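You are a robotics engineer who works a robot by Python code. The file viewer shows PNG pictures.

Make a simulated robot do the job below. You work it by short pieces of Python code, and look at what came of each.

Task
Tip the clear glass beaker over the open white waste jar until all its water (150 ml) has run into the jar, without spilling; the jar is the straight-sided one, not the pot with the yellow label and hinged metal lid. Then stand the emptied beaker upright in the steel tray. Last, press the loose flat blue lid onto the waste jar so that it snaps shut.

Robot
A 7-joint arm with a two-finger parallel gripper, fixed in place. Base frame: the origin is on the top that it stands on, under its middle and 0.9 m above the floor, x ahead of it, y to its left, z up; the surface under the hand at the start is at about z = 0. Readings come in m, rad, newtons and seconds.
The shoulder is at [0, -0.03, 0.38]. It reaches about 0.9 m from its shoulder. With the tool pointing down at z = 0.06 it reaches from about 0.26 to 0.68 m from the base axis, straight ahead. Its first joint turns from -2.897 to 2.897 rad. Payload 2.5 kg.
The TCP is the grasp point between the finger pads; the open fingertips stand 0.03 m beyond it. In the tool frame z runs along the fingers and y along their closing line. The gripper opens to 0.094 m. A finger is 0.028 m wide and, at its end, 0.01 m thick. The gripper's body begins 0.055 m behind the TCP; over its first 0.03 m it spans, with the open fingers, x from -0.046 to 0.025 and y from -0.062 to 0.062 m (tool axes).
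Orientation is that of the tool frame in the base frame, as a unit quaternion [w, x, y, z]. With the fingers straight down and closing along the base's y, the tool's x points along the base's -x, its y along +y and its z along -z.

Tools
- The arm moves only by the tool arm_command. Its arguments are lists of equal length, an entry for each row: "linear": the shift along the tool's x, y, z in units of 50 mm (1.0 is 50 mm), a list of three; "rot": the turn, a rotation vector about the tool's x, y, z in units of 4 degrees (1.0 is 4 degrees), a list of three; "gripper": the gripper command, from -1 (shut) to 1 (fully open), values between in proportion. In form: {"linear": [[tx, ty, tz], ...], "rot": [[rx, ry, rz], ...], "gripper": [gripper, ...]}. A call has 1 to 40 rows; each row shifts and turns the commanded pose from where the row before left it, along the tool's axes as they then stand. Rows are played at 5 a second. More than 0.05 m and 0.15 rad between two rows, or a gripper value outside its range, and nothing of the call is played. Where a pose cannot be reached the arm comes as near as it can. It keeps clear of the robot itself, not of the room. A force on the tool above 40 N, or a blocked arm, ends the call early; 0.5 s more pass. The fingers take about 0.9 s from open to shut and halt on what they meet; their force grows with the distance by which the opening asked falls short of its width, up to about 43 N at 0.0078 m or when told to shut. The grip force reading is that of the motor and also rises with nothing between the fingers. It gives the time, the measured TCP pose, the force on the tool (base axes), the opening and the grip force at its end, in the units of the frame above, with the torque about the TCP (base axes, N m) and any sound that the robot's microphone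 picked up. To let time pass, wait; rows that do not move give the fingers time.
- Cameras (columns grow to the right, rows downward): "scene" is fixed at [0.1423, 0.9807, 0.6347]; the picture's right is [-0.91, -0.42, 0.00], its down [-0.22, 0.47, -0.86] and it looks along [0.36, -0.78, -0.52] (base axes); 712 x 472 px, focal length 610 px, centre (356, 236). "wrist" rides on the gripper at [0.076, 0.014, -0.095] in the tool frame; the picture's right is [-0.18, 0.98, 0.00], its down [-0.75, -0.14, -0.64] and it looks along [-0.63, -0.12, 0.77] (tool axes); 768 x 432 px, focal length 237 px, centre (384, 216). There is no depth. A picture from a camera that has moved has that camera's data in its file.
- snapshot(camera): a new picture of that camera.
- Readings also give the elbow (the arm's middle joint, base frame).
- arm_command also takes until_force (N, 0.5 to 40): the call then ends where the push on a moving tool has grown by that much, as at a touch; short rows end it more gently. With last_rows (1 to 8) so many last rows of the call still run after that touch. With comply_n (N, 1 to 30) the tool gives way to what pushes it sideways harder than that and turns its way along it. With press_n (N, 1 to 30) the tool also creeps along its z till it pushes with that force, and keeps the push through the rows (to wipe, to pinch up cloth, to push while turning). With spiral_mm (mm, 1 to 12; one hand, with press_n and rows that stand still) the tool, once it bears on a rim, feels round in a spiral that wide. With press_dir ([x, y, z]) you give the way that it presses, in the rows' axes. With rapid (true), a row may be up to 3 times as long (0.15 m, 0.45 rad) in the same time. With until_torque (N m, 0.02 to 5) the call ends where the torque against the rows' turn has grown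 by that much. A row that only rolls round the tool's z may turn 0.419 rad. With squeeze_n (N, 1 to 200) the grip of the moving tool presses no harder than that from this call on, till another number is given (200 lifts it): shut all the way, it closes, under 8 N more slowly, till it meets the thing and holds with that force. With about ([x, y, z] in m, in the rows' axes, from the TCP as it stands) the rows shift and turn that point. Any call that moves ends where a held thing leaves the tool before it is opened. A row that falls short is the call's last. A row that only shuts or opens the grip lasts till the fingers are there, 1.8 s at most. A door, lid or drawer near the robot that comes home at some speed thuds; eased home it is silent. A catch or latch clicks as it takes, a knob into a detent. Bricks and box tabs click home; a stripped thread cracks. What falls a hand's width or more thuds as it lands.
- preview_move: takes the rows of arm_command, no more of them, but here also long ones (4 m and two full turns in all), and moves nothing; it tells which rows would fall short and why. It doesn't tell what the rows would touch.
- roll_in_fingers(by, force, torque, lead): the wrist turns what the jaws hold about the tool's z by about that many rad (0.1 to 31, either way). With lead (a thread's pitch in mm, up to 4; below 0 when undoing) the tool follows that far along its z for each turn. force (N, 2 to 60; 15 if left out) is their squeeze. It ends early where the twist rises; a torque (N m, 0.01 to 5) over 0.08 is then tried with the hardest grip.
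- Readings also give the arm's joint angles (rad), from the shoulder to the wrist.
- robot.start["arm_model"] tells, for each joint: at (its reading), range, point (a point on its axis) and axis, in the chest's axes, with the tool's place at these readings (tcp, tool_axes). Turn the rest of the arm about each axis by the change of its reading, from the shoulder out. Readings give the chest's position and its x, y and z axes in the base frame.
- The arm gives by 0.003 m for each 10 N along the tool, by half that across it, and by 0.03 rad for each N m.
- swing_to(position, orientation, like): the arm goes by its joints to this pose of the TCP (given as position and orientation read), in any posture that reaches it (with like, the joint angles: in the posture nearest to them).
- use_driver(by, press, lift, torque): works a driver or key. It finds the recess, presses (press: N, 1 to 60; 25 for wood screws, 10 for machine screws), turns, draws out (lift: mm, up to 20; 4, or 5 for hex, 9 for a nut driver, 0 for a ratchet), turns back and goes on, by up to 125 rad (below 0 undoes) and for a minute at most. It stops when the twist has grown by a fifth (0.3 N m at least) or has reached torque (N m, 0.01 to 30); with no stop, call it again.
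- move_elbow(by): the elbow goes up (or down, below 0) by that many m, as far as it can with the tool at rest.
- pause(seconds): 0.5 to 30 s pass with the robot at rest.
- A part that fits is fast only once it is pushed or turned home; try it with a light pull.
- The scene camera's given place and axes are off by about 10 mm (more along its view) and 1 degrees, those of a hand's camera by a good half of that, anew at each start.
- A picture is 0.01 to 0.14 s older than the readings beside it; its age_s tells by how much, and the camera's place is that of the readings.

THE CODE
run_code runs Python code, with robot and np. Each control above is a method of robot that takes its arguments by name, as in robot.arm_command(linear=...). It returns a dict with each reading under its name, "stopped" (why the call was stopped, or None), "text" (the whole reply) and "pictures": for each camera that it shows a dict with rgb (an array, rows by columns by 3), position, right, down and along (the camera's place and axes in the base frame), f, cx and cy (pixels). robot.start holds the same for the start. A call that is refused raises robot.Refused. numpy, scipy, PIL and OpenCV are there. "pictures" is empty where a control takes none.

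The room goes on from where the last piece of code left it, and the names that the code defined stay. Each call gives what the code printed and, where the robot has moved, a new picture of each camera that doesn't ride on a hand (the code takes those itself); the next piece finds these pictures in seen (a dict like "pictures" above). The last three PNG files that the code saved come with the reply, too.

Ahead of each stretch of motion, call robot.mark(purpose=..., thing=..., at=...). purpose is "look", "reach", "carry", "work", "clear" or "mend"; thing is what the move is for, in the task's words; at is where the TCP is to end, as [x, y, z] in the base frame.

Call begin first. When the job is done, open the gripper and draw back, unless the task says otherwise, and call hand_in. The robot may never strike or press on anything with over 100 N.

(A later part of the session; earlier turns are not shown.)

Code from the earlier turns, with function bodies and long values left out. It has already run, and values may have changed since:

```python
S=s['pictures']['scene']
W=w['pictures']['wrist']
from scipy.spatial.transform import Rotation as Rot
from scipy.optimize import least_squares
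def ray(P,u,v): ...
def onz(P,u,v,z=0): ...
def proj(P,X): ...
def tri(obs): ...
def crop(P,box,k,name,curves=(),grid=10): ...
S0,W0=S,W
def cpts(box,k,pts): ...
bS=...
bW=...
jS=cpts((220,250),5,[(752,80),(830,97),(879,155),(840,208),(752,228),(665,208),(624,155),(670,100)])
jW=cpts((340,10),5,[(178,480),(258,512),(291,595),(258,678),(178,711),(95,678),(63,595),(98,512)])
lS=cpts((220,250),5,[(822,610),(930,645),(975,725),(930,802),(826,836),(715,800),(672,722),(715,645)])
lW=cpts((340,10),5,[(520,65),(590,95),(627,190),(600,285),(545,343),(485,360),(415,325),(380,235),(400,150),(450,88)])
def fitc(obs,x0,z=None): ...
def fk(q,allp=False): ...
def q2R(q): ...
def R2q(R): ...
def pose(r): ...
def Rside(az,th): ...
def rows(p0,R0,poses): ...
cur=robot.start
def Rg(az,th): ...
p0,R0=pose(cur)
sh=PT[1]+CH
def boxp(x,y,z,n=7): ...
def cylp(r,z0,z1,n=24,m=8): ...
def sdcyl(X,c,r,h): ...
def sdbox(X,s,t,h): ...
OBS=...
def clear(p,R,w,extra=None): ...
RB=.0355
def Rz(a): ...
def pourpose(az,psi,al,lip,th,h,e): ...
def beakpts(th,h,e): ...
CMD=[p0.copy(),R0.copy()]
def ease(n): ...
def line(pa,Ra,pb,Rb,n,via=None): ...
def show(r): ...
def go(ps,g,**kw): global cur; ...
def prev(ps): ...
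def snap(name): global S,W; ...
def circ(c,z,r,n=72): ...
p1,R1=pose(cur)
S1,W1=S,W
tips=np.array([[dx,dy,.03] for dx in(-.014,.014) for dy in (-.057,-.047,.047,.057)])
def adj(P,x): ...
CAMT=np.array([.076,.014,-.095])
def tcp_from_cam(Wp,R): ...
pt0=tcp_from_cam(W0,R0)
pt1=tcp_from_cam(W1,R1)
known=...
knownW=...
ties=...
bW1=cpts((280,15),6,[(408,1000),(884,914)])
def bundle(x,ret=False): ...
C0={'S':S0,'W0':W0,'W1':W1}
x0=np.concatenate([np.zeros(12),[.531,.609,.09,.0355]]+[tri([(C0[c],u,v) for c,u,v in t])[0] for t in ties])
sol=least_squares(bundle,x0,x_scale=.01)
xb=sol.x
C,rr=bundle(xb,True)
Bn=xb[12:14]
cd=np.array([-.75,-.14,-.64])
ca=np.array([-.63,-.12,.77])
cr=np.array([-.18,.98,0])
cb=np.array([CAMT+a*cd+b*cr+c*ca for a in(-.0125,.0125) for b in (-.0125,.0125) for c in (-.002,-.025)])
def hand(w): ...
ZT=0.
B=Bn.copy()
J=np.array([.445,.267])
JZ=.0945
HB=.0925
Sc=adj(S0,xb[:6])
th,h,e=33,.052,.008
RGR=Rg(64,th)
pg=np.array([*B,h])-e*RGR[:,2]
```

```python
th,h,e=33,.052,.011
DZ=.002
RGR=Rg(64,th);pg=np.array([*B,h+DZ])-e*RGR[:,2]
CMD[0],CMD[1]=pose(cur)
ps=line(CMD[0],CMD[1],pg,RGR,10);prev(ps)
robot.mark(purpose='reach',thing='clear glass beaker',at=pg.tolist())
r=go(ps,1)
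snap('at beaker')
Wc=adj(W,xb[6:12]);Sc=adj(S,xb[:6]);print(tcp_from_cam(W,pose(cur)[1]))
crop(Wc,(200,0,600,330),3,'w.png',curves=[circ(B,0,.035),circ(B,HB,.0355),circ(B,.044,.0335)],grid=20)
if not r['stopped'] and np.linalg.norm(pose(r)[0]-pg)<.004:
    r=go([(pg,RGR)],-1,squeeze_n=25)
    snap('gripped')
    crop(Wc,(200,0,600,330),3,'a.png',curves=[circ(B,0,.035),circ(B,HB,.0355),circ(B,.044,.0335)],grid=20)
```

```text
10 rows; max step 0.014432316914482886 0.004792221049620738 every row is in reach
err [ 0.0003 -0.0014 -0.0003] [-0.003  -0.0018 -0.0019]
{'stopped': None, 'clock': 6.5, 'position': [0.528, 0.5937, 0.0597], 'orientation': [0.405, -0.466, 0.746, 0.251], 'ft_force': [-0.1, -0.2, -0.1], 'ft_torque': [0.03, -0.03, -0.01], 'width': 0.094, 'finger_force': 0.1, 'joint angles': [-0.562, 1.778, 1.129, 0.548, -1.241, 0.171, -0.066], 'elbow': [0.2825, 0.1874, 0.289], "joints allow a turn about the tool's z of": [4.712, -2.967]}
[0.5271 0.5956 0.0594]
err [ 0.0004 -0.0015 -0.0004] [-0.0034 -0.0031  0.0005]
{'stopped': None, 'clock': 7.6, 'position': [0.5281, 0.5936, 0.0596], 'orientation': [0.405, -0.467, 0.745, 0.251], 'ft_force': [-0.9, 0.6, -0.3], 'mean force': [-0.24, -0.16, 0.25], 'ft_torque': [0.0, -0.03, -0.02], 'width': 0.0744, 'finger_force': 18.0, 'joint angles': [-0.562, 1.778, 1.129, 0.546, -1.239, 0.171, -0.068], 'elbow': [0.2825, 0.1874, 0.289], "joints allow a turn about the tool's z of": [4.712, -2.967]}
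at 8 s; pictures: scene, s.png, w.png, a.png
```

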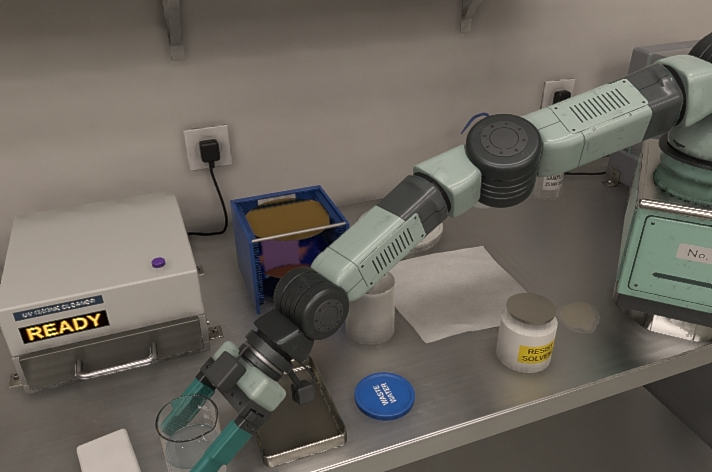

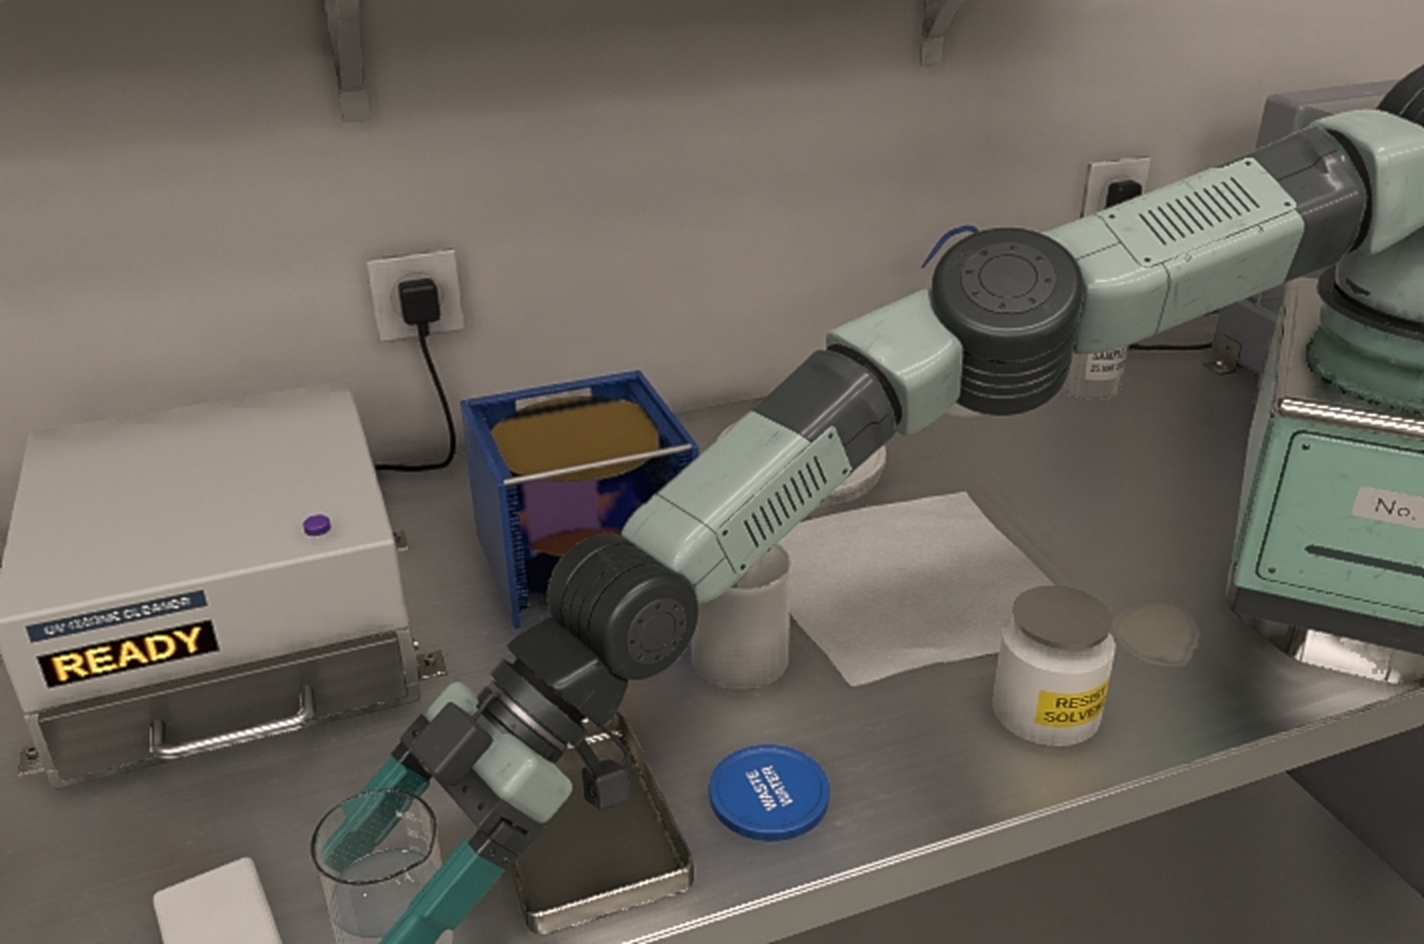

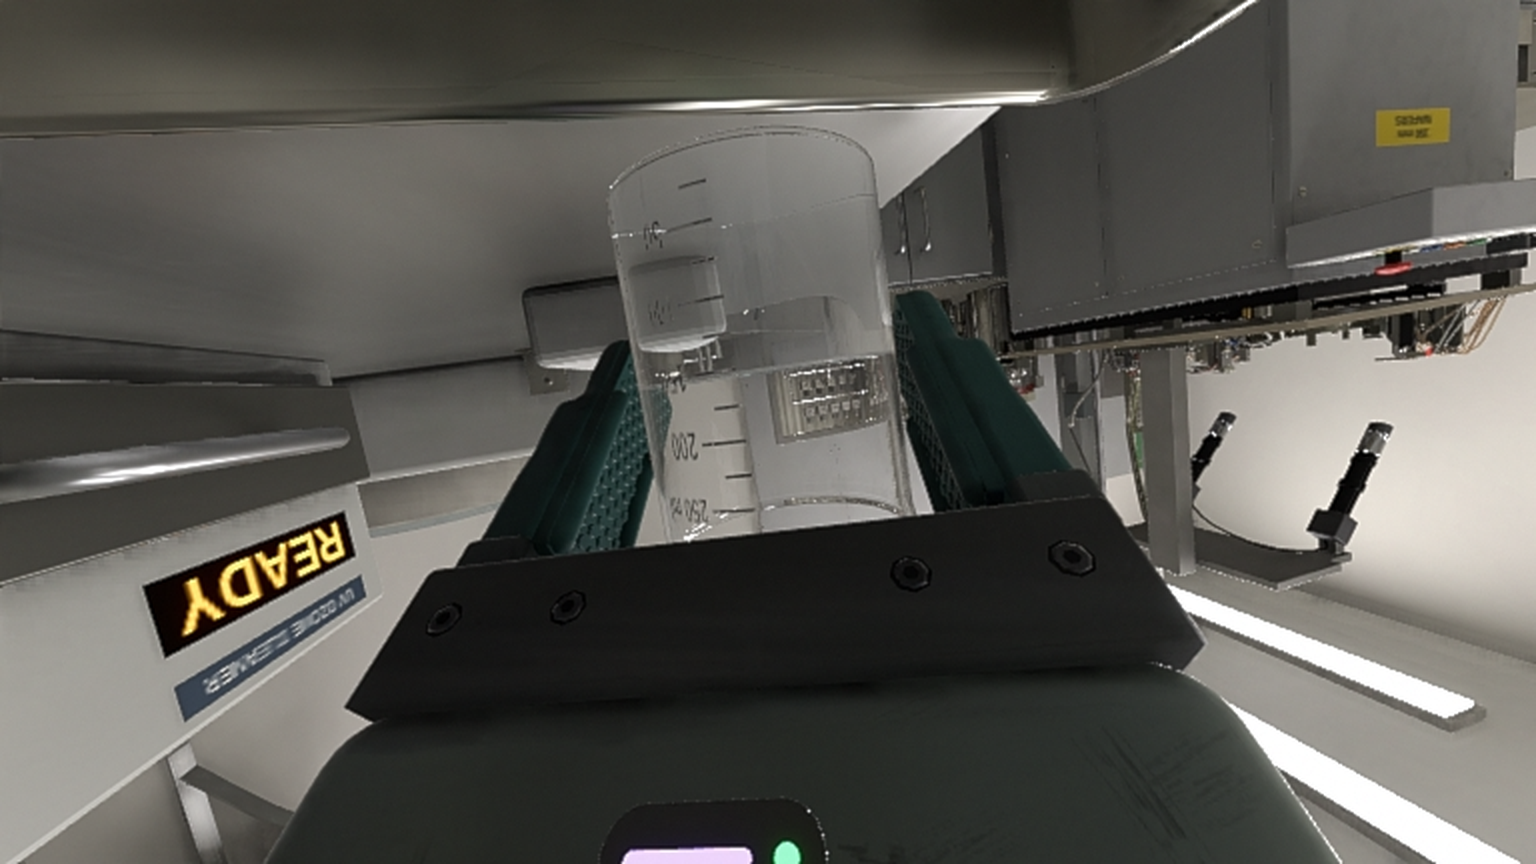

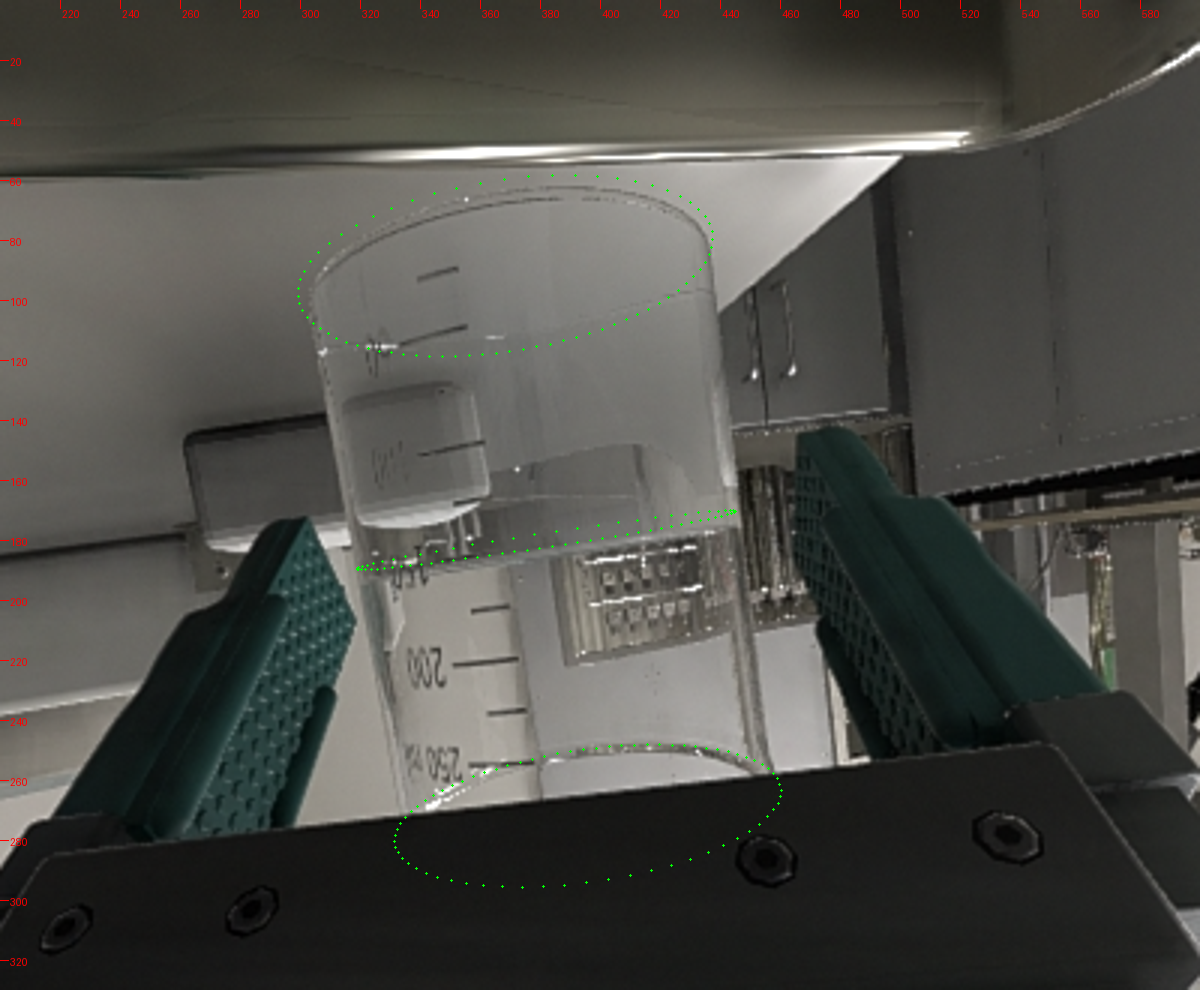

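```python
r=robot.pause(seconds=0.5);cur=r;show(r)
snap('gripped2')
Wc=adj(W,xb[6:12]);Sc=adj(S,xb[:6])
crop(Wc,(200,0,600,330),3,'a.png',curves=[circ(B,0,.035),circ(B,HB,.0355),circ(B,.044,.0335)],grid=20)
def st(X): return np.array([(X[0]+X[1])/2**.5,(X[1]-X[0])/2**.5,X[2]])
print('wall',st(onz(Sc,400,195,0)),st(onz(Sc,520,173,0)))
tw=st(onz(Sc,400,195,0))[1]
def ont(P,u,v,t):
    d=ray(P,u,v);k=(t-st(P['position'])[1])/st(d)[1];return st(P['position']+k*d)
print(ont(Sc,178,60,tw),ont(Sc,466,32,tw),ont(Sc,172,0,tw))
print(ont(C['W1'],136,326,tw))
```

```text
{'stopped': None, 'clock': 8.1, 'position': [0.5281, 0.5937, 0.0596], 'orientation': [0.405, -0.467, 0.745, 0.251], 'ft_force': [-1.2, 0.4, -0.2], 'mean force': [-0.05, -0.17, 0.09], 'ft_torque': [-0.01, 0.03, 0.03], 'width': 0.0739, 'finger_force': 24.6, 'joint angles': [-0.562, 1.778, 1.129, 0.546, -1.239, 0.171, -0.066], 'elbow': [0.2825, 0.1874, 0.289]}
wall [ 0.2631 -0.5389  0.    ] [-0.0576 -0.5395  0.    ]
[ 0.7042 -0.5389  0.3488] [ 0.1264 -0.5389  0.3488] [ 0.6989 -0.5389  0.4487]
[ 1.2751 -0.5389  0.3456]
at 8 s; pictures: scene, s.png, w.png, a.png
```

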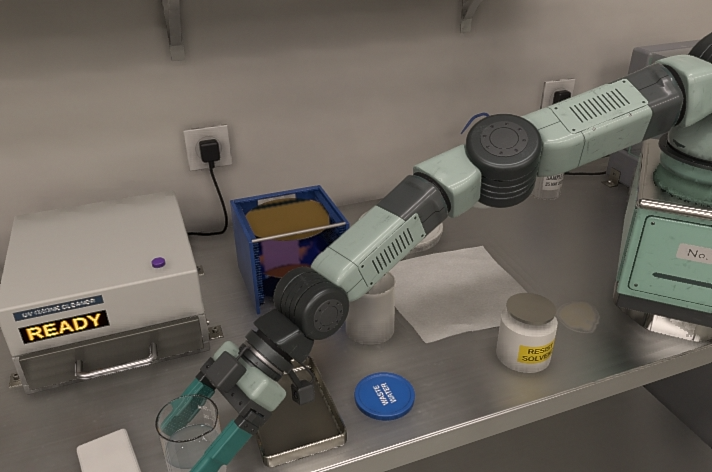

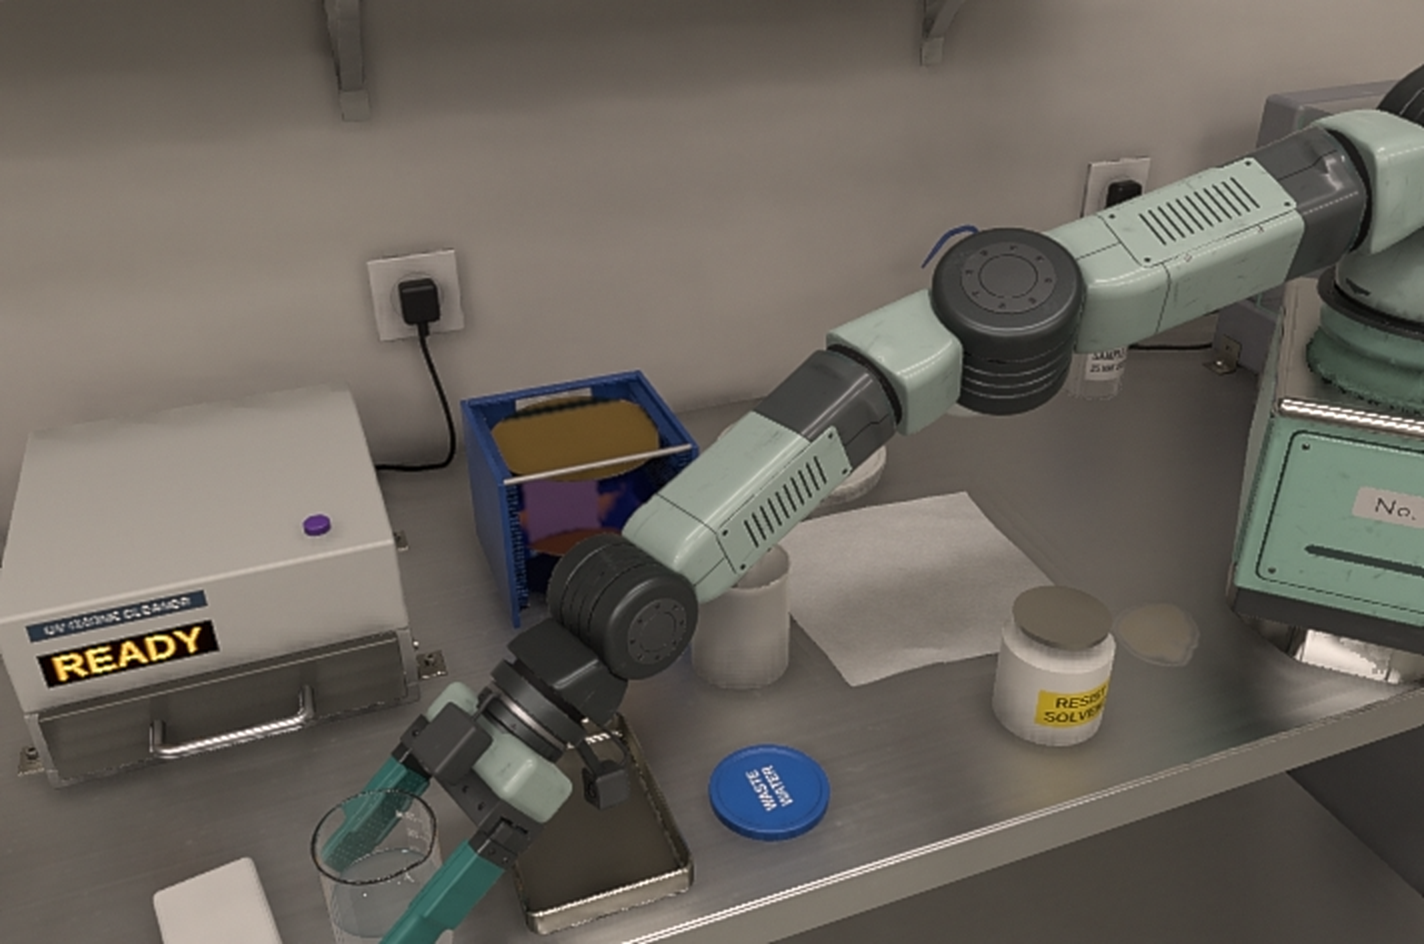

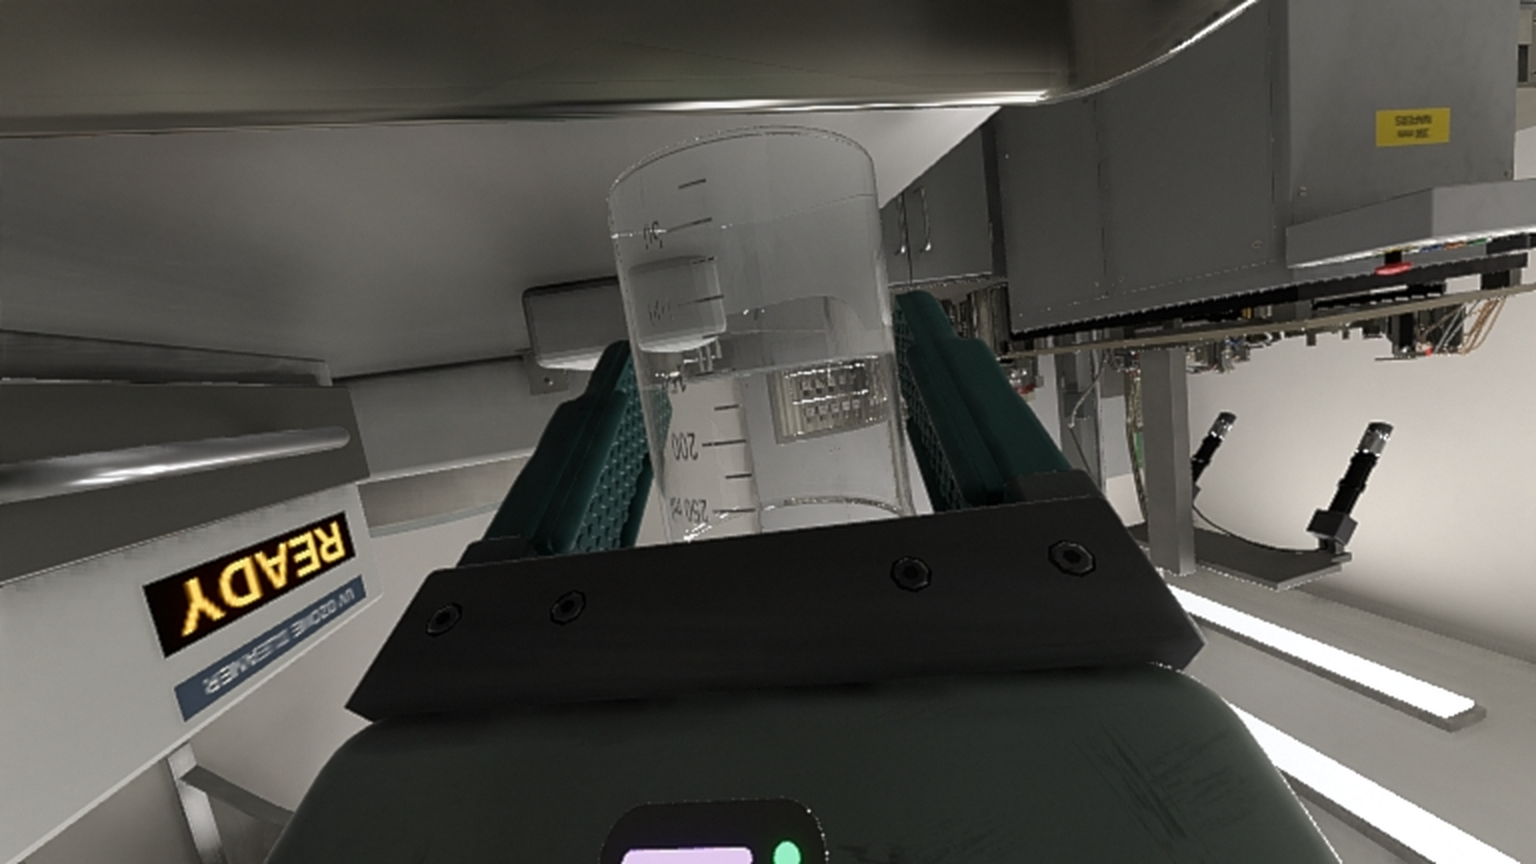

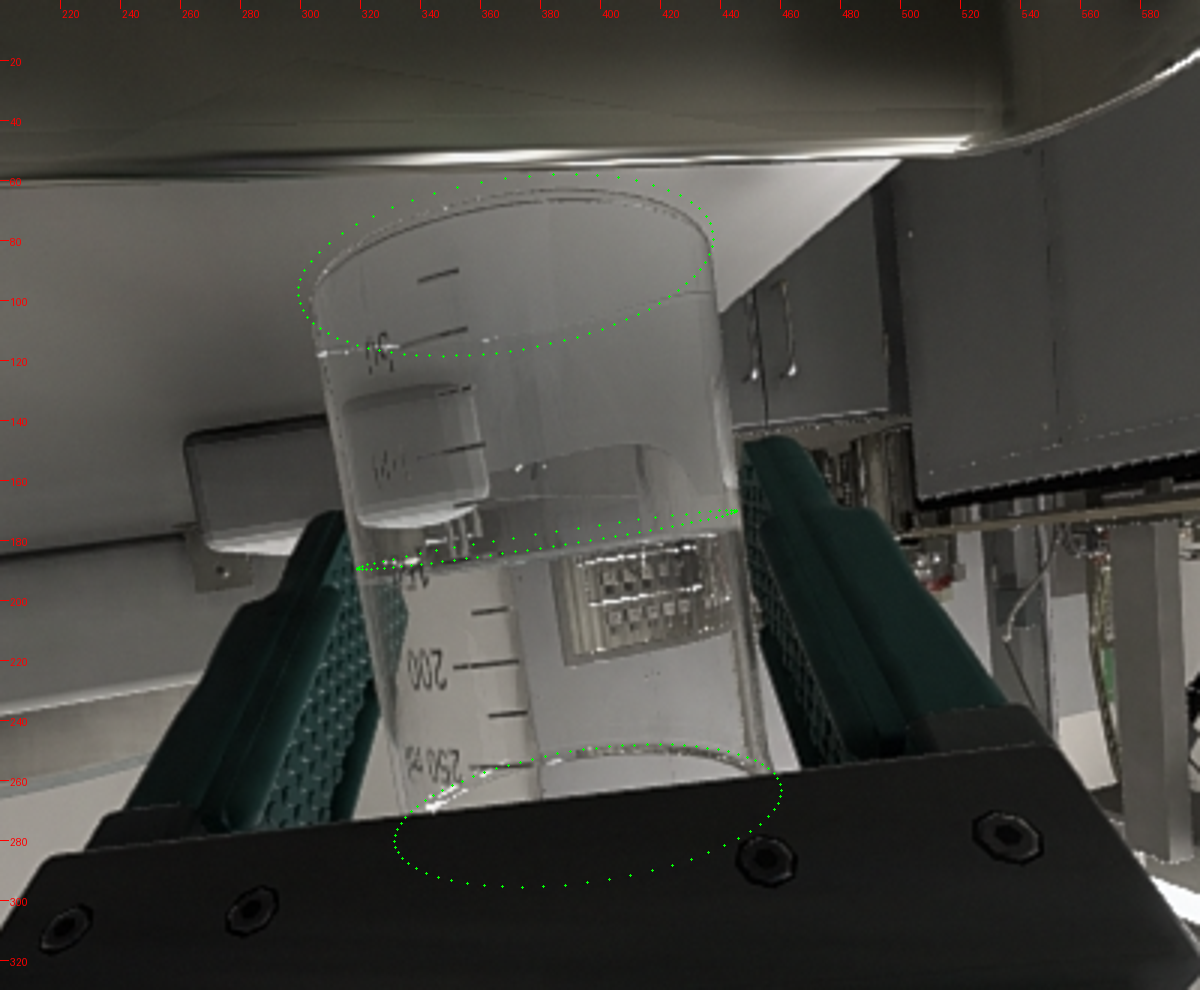

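```python
PG,RG_=pose(cur);WG=W
h=.0537
pa=np.array([.495,.50,.165]);Ra=Rg(44,th)
ps=line(CMD[0],CMD[1],pa,Ra,13,via=[CMD[0]+[-.003,-.004,.07]])
print([clear(p,R,.074,beakpts(th,h,e))[0] for p,R in ps]);prev(ps)
robot.mark(purpose='carry',thing='clear glass beaker',at=[.435,.195,.16])
r=go(ps,-1)
snap('lifted')
```

```text
[(3, 'beak', 'table'), (9, 'beak', 'table'), (19, 'beak', 'table'), (28, 'beak', 'block'), (37, 'beak', 'block'), (42, 'beak', 'tray'), (50, 'beak', 'tray'), (60, 'beak', 'tray'), (70, 'beak', 'tray'), (77, 'beak', 'tray'), (83, 'beak', 'tray'), (86, 'beak', 'tray'), (87, 'beak', 'tray')]
13 rows; max step 0.017461626509039537 0.040197387415071985 every row is in reach
err [ 0.0011 -0.0009 -0.0006] [-0.0005 -0.0022  0.0035]
{'stopped': None, 'clock': 11.1, 'position': [0.4961, 0.4991, 0.1644], 'orientation': [0.443, -0.331, 0.814, 0.179], 'ft_force': [-0.5, -0.2, -1.8], 'ft_torque': [0.01, 0.02, -0.03], 'width': 0.0739, 'finger_force': 25.3, 'joint angles': [-1.096, 1.124, -0.419, 1.468, -0.234, -0.414, 0.6], 'elbow': [0.1713, 0.2685, 0.5071], "joints allow a turn about the tool's z of": [5.236, -5.411]}
at 11 s; pictures: scene, s.png, w.png
```

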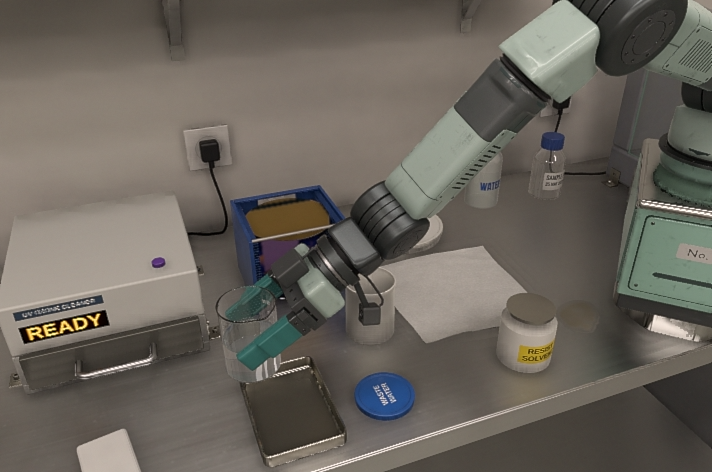

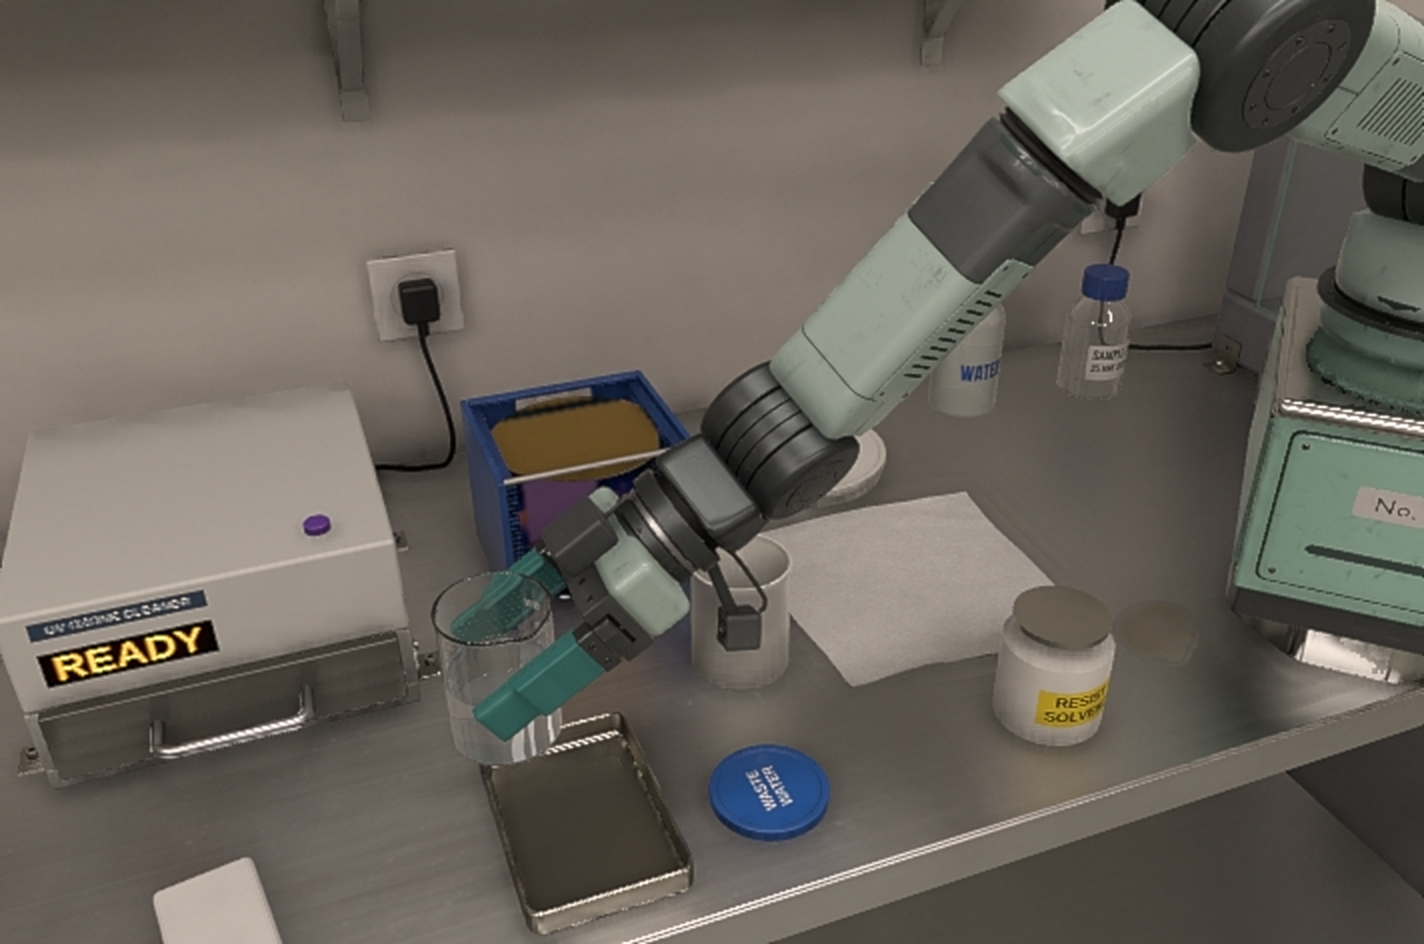

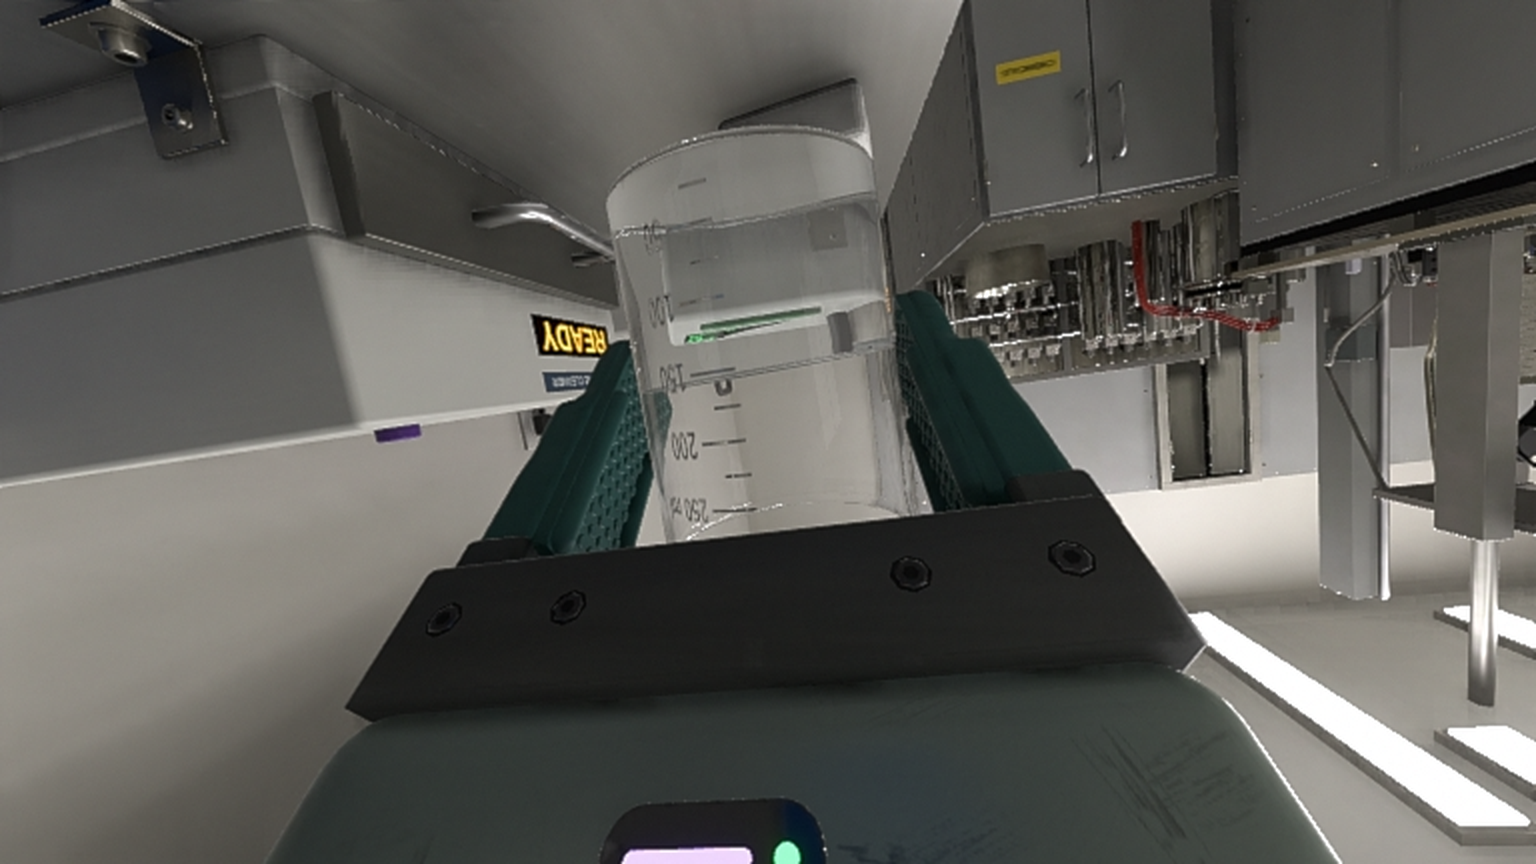

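```python
from scipy.interpolate import PchipInterpolator as PI
AZ,PSI=-12,95
dP=np.array([np.cos(np.radians(AZ+PSI)),np.sin(np.radians(AZ+PSI)),0]);nP=np.array([dP[1],-dP[0],0])
als=[40,55,70,90,108]
fb=PI(als,[.022,.018,.018,.015,.012]);fu=PI(als,[.070,.050,.042,.040,.044])
def pour(al): return pourpose(AZ,PSI,al,np.array([*J,JZ+.001+float(fu(al))])-dP*float(fb(al))+nP*.006,th,h,e)
BP=beakpts(th,h,e)
def sm(u): u=np.clip(u,0,1);return u*u*(3-2*u)
def Gpose(G,az,al):
    _,R=pourpose(az,PSI,al,np.zeros(3),th,h,e);return G-e*R[:,2],R
def bez(C,u):
    from math import comb
    m=len(C)-1;return sum(comb(m,i)*u**i*(1-u)**(m-i)*np.array(C[i],float) for i in range(m+1))
G0=CMD[0]+e*CMD[1][:,2];pe,Re=pour(40);G1=pe+e*Re[:,2];print(G0,G1)
N=28;ps=[]
for i in range(1,N+1):
    t=i/N;u=sm(t/.88)
    G=bez([G0,[.475,.40,.215],[.445,.25,.215],G1+[0,0,.022]],u)-np.array([0,0,.022])*sm((t-.62)/.38)
    ps.append(Gpose(G,44+(AZ-44)*u,40*sm((t-.52)/.48)))
for p,R in ps: print(p,clear(p,R,.074,BP)[:3])
prev(ps+[pour(a) for a in range(46,109,6)])
for a in range(46,109,6): print(a,clear(*pour(a),.074,BP)[:4])
```

```text
[0.5016 0.5064 0.159 ] [0.4419 0.1927 0.1586]
[0.4946 0.4985 0.1658] [(88, 'beak', 'tray'), (106, 'beak', 'table'), (116, 'cam', 'jar')]
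[0.4934 0.4941 0.1681] [(90, 'beak', 'tray'), (108, 'beak', 'table'), (115, 'cam', 'jar')]
[0.4915 0.487  0.1716] [(94, 'beak', 'tray'), (112, 'beak', 'table'), (115, 'cam', 'jar')]
[0.4889 0.4774 0.176 ] [(98, 'beak', 'tray'), (114, 'cam', 'jar'), (116, 'beak', 'table')]
[0.4858 0.4653 0.1811] [(103, 'beak', 'tray'), (114, 'cam', 'jar'), (118, 'fing', 'uv')]
[0.4821 0.451  0.1864] [(109, 'beak', 'tray'), (113, 'cam', 'jar'), (118, 'body', 'jar')]
[0.4781 0.4347 0.1917] [(109, 'beak', 'jar'), (112, 'cam', 'jar'), (114, 'beak', 'tray')]
[0.4737 0.4167 0.1966] [(93, 'beak', 'jar'), (111, 'cam', 'jar'), (114, 'body', 'jar')]
[0.4691 0.3974 0.2011] [(78, 'beak', 'jar'), (105, 'fing', 'jar'), (111, 'cam', 'jar')]
[0.4645 0.377  0.2047] [(66, 'beak', 'jar'), (97, 'fing', 'jar'), (112, 'cam', 'jar')]
[0.4599 0.3562 0.2075] [(57, 'beak', 'jar'), (90, 'fing', 'jar'), (109, 'fing', 'cass')]
[0.4555 0.3352 0.2093] [(55, 'beak', 'jar'), (87, 'fing', 'jar'), (99, 'fing', 'cass')]
[0.4513 0.3147 0.2101] [(56, 'beak', 'jar'), (88, 'fing', 'jar'), (89, 'beak', 'cass')]
[0.4474 0.295  0.21  ] [(56, 'beak', 'jar'), (77, 'beak', 'cass'), (80, 'fing', 'cass')]
[0.444  0.2766 0.2089] [(55, 'beak', 'jar'), (66, 'beak', 'cass'), (72, 'fing', 'cass')]
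[0.4411 0.2599 0.207 ] [(52, 'beak', 'jar'), (55, 'beak', 'cass'), (67, 'fing', 'cass')]
[0.4386 0.2452 0.2045] [(45, 'beak', 'cass'), (48, 'beak', 'jar'), (67, 'fing', 'cass')]
[0.4367 0.2325 0.2013] [(37, 'beak', 'cass'), (44, 'beak', 'jar'), (69, 'fing', 'cass')]
[0.4353 0.222  0.1968] [(33, 'beak', 'cass'), (37, 'beak', 'jar'), (67, 'fing', 'jar')]
[0.4343 0.2135 0.1915] [(31, 'beak', 'jar'), (32, 'beak', 'cass'), (59, 'fing', 'jar')]
[0.4337 0.207  0.1858] [(25, 'beak', 'jar'), (33, 'beak', 'cass'), (50, 'fing', 'jar')]
[0.4334 0.2024 0.1801] [(24, 'beak', 'jar'), (35, 'beak', 'cass'), (42, 'fing', 'jar')]
[0.4333 0.1994 0.1748] [(28, 'beak', 'jar'), (35, 'beak', 'cass'), (35, 'fing', 'jar')]
[0.4333 0.1979 0.1705] [(30, 'fing', 'jar'), (31, 'beak', 'jar'), (36, 'beak', 'cass')]
[0.4333 0.1979 0.1673] [(27, 'fing', 'jar'), (32, 'beak', 'jar'), (36, 'beak', 'cass')]
[0.4333 0.1981 0.1649] [(25, 'fing', 'jar'), (32, 'beak', 'jar'), (35, 'beak', 'cass')]
[0.4333 0.1982 0.1633] [(23, 'fing', 'jar'), (32, 'beak', 'jar'), (35, 'beak', 'cass')]
[0.4333 0.1982 0.1627] [(22, 'fing', 'jar'), (32, 'beak', 'jar'), (35, 'beak', 'cass')]
39 rows; max step 0.02154573215739635 0.10471975511966002 every row is in reach
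46 [(14, 'fing', 'jar'), (27, 'body', 'jar'), (30, 'beak', 'jar'), (34, 'beak', 'cass')]
52 [(10, 'fing', 'jar'), (22, 'body', 'jar'), (29, 'beak', 'jar'), (34, 'beak', 'cass')]
58 [(10, 'fing', 'jar'), (17, 'body', 'jar'), (30, 'beak', 'jar'), (34, 'beak', 'cass')]
64 [(11, 'fing', 'jar'), (14, 'body', 'jar'), (31, 'beak', 'jar'), (34, 'beak', 'cass')]
70 [(12, 'body', 'jar'), (13, 'fing', 'jar'), (33, 'beak', 'jar'), (35, 'beak', 'cass')]
76 [(11, 'body', 'jar'), (16, 'fing', 'jar'), (36, 'beak', 'cass'), (36, 'beak', 'jar')]
82 [(9, 'body', 'jar'), (17, 'fing', 'jar'), (37, 'beak', 'cass'), (38, 'beak', 'jar')]
88 [(9, 'body', 'jar'), (19, 'fing', 'jar'), (39, 'beak', 'cass'), (40, 'beak', 'jar')]
94 [(7, 'body', 'jar'), (18, 'fing', 'jar'), (41, 'beak', 'cass'), (41, 'beak', 'jar')]
100 [(6, 'body', 'jar'), (19, 'fing', 'jar'), (43, 'beak', 'jar'), (43, 'fing', 'cass')]
106 [(6, 'body', 'jar'), (20, 'fing', 'jar'), (43, 'fing', 'cass'), (44, 'beak', 'jar')]
at 11 s; pictures: scene
```

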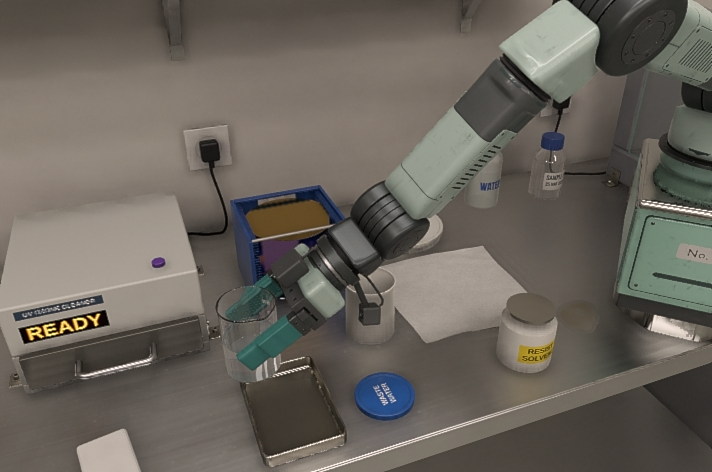

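```python
robot.mark(purpose='carry',thing='clear glass beaker',at=ps[-1][0].tolist())
r=go(ps,-1)
snap('tilt40')
def overlay():
    Wc=adj(W,xb[6:12]);Sc=adj(S,xb[:6]);p,R=pose(cur);pt=tcp_from_cam(W,R);print('cam-derived tcp diff',pt-p)
    Rr=Rg(0,th)
    rim=((circ([0,0],HB-h,RB,48)+e*Rr[:,2])@Rr)@R.T+pt;bot=((circ([0,0],-h,.034,48)+e*Rr[:,2])@Rr)@R.T+pt
    print('lowest rim',rim[rim[:,2].argmin()])
    crop(Sc,(290,160,530,360),5,'a.png',curves=[rim,bot,circ(J,JZ,.0395,48)])
    crop(Wc,(180,0,768,380),2,'b.png',curves=[rim,bot,circ(J,JZ,.0395,48),circ(J,0,.039,48)],grid=20)
overlay()
```

```text
err [ 0.0004 -0.0002 -0.0008] [ 0.0017  0.003  -0.0024]
{'stopped': None, 'clock': 17.0, 'position': [0.4337, 0.198, 0.1619], 'orientation': [0.439, -0.076, 0.825, -0.347], 'ft_force': [0.6, -0.6, -2.0], 'ft_torque': [-0.01, -0.02, 0.05], 'width': 0.0739, 'finger_force': 25.3, 'joint angles': [-1.765, 1.656, -1.23, 1.939, 0.548, 0.353, 0.593], 'elbow': [-0.0377, 0.3346, 0.3343], "joints allow a turn about the tool's z of": [2.269, -5.061]}
cam-derived tcp diff [ 0.0001  0.0004 -0.0009]
lowest rim [0.4473 0.2447 0.1639]
at 17 s; pictures: scene, w.png, a.png, b.png
```

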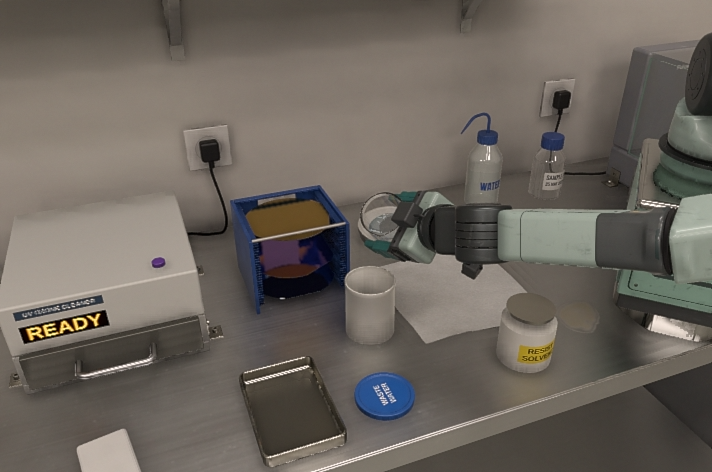

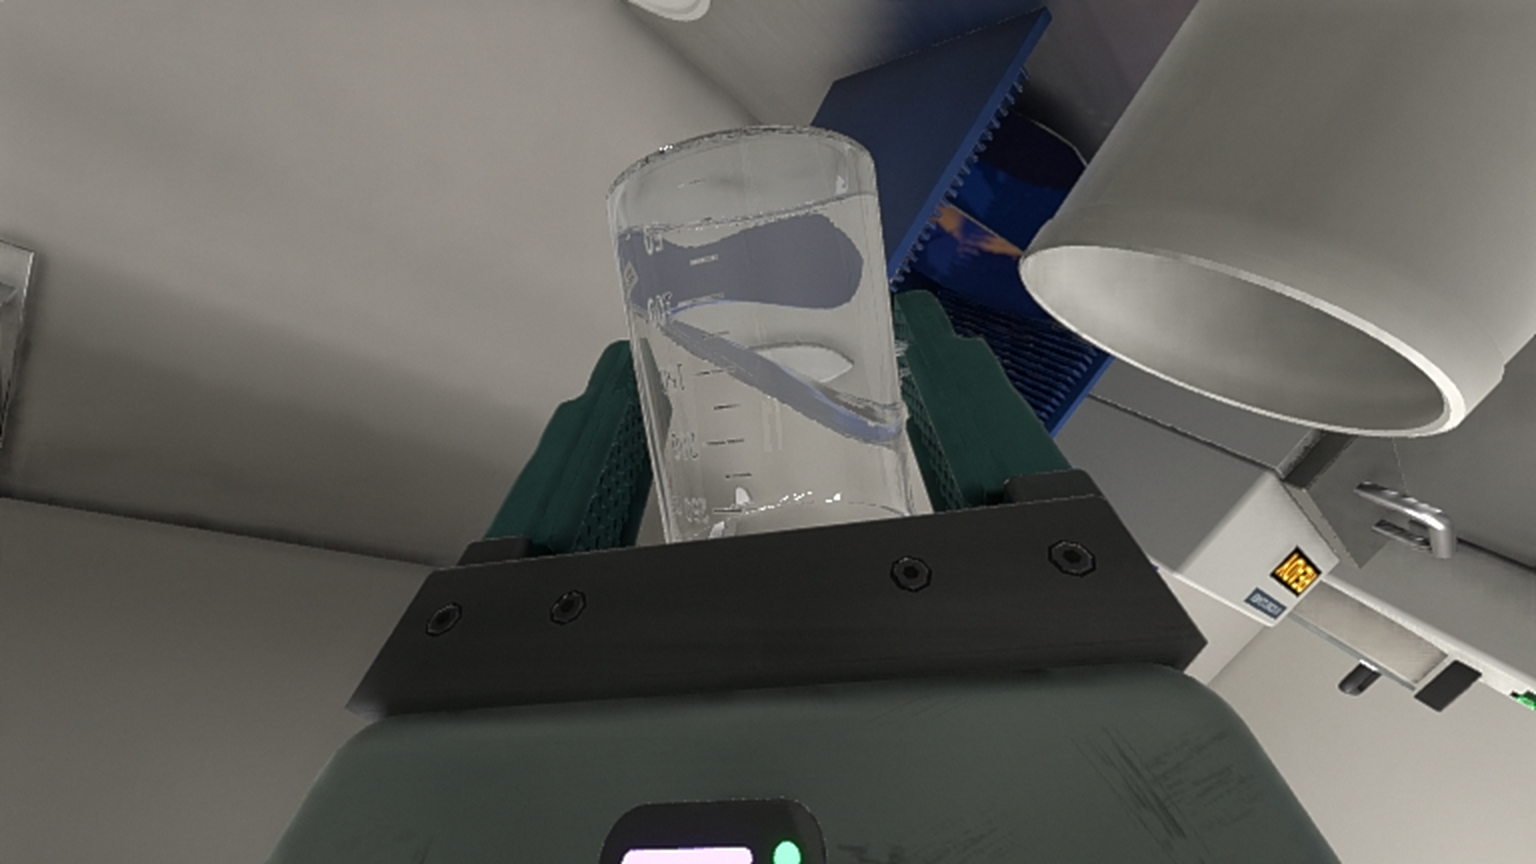

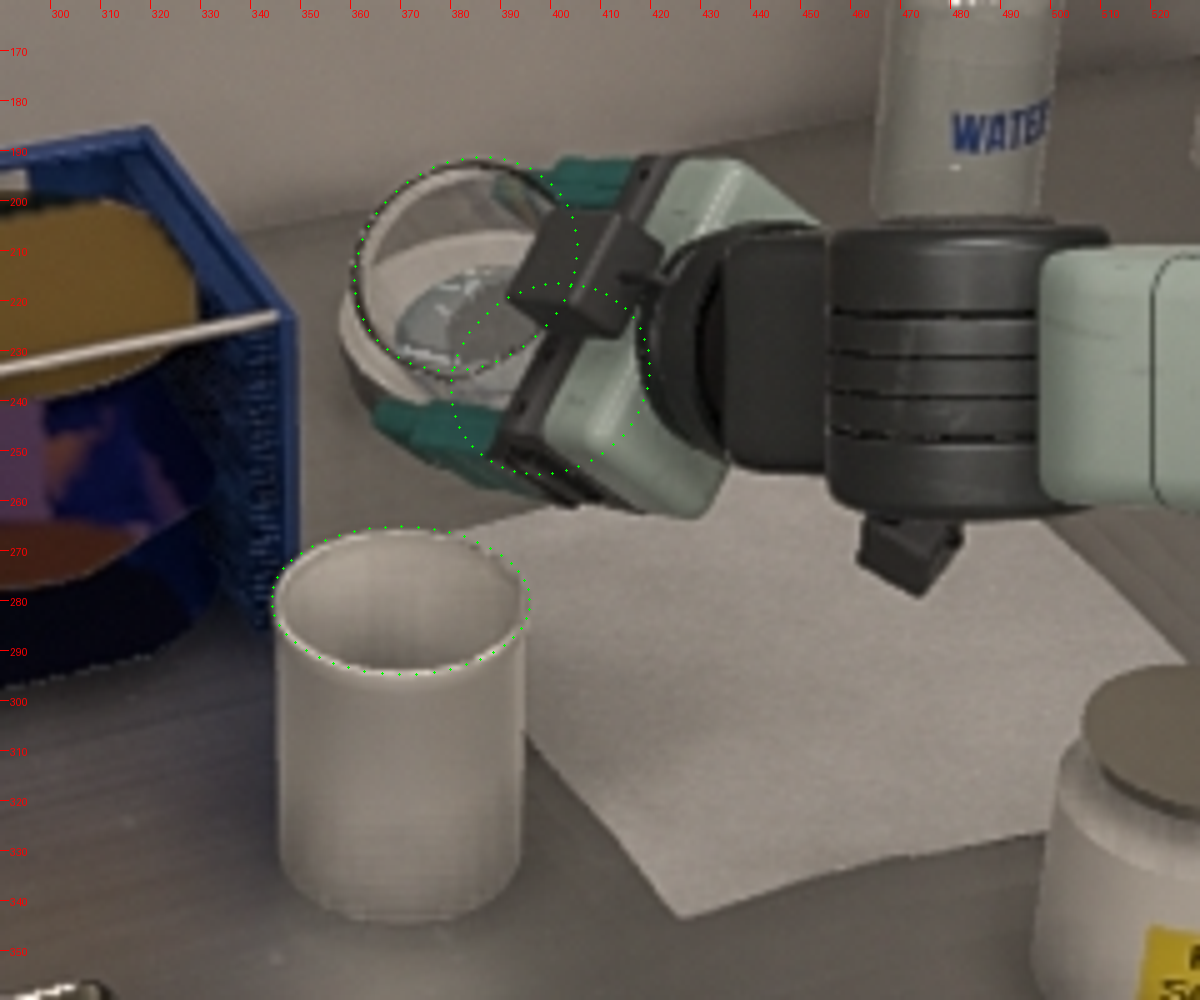

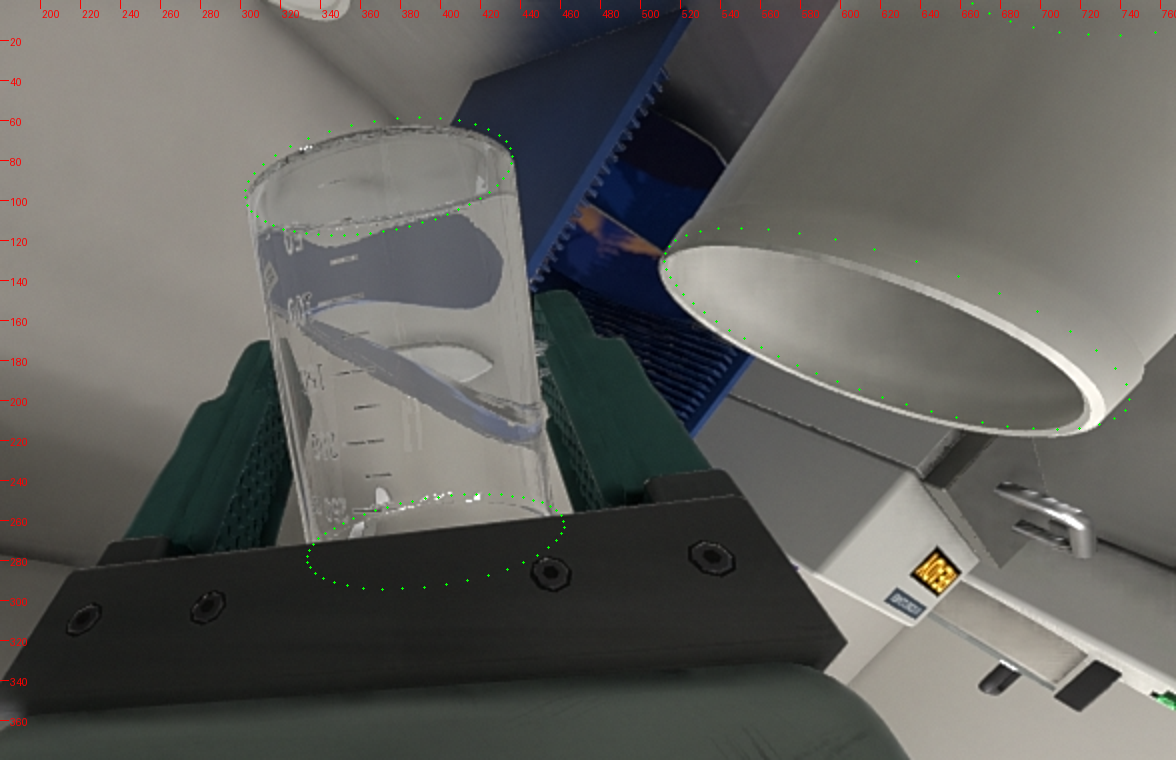

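```python
W3=W;Wc=adj(W,xb[6:12]);Sc=adj(S,xb[:6])
jW3=np.array([(1019,266),(1035,251),(1090,245),(1180,253),(1280,281),(1370,322),(1440,370),(1466,410),(1450,431),(1400,436),(1300,423),(1200,394),(1110,353),(1050,312),(1026,285)])/2
for o in ([(Wc,jW3),(Sc,jS)],[(Wc,jW3),(Sc,jS),(C['W0'],jW)]):
    x,f=fitc(o,[.445,.267,.097,.039]);print(x,np.round(f*1000,1))
crop(Wc,(490,90,768,240),5,'a.png',curves=[circ(x[:2],x[2],x[3])],grid=20)
crop(Sc,(330,250,410,350),10,'b.png',curves=[circ(x[:2],x[2],x[3]),circ(x[:2],0,x[3])])
```

```text
[0.4452 0.2688 0.0966 0.0392] [ 2.1  1.  -0.3  0.6  0.4 -0.7 -1.6 -2.  -1.9 -2.4 -1.1  1.9  2.6  1.7  1.7 -3.2 -2.2  0.9  3.1  3.3  1.8 -1.1 -4.7]
[0.4447 0.2685 0.0967 0.0392] [ 1.9  0.8 -0.6  0.4  0.2 -0.8 -1.7 -1.9 -1.9 -2.2 -0.9  2.   2.6  1.6  1.5 -3.4 -2.7  0.5  3.   3.7  2.4 -0.5 -4.5  0.5  0.5 -1.3 -1.3 -0.2  1.4
  0.5  0.4]
at 17 s; pictures: a.png, b.png
```

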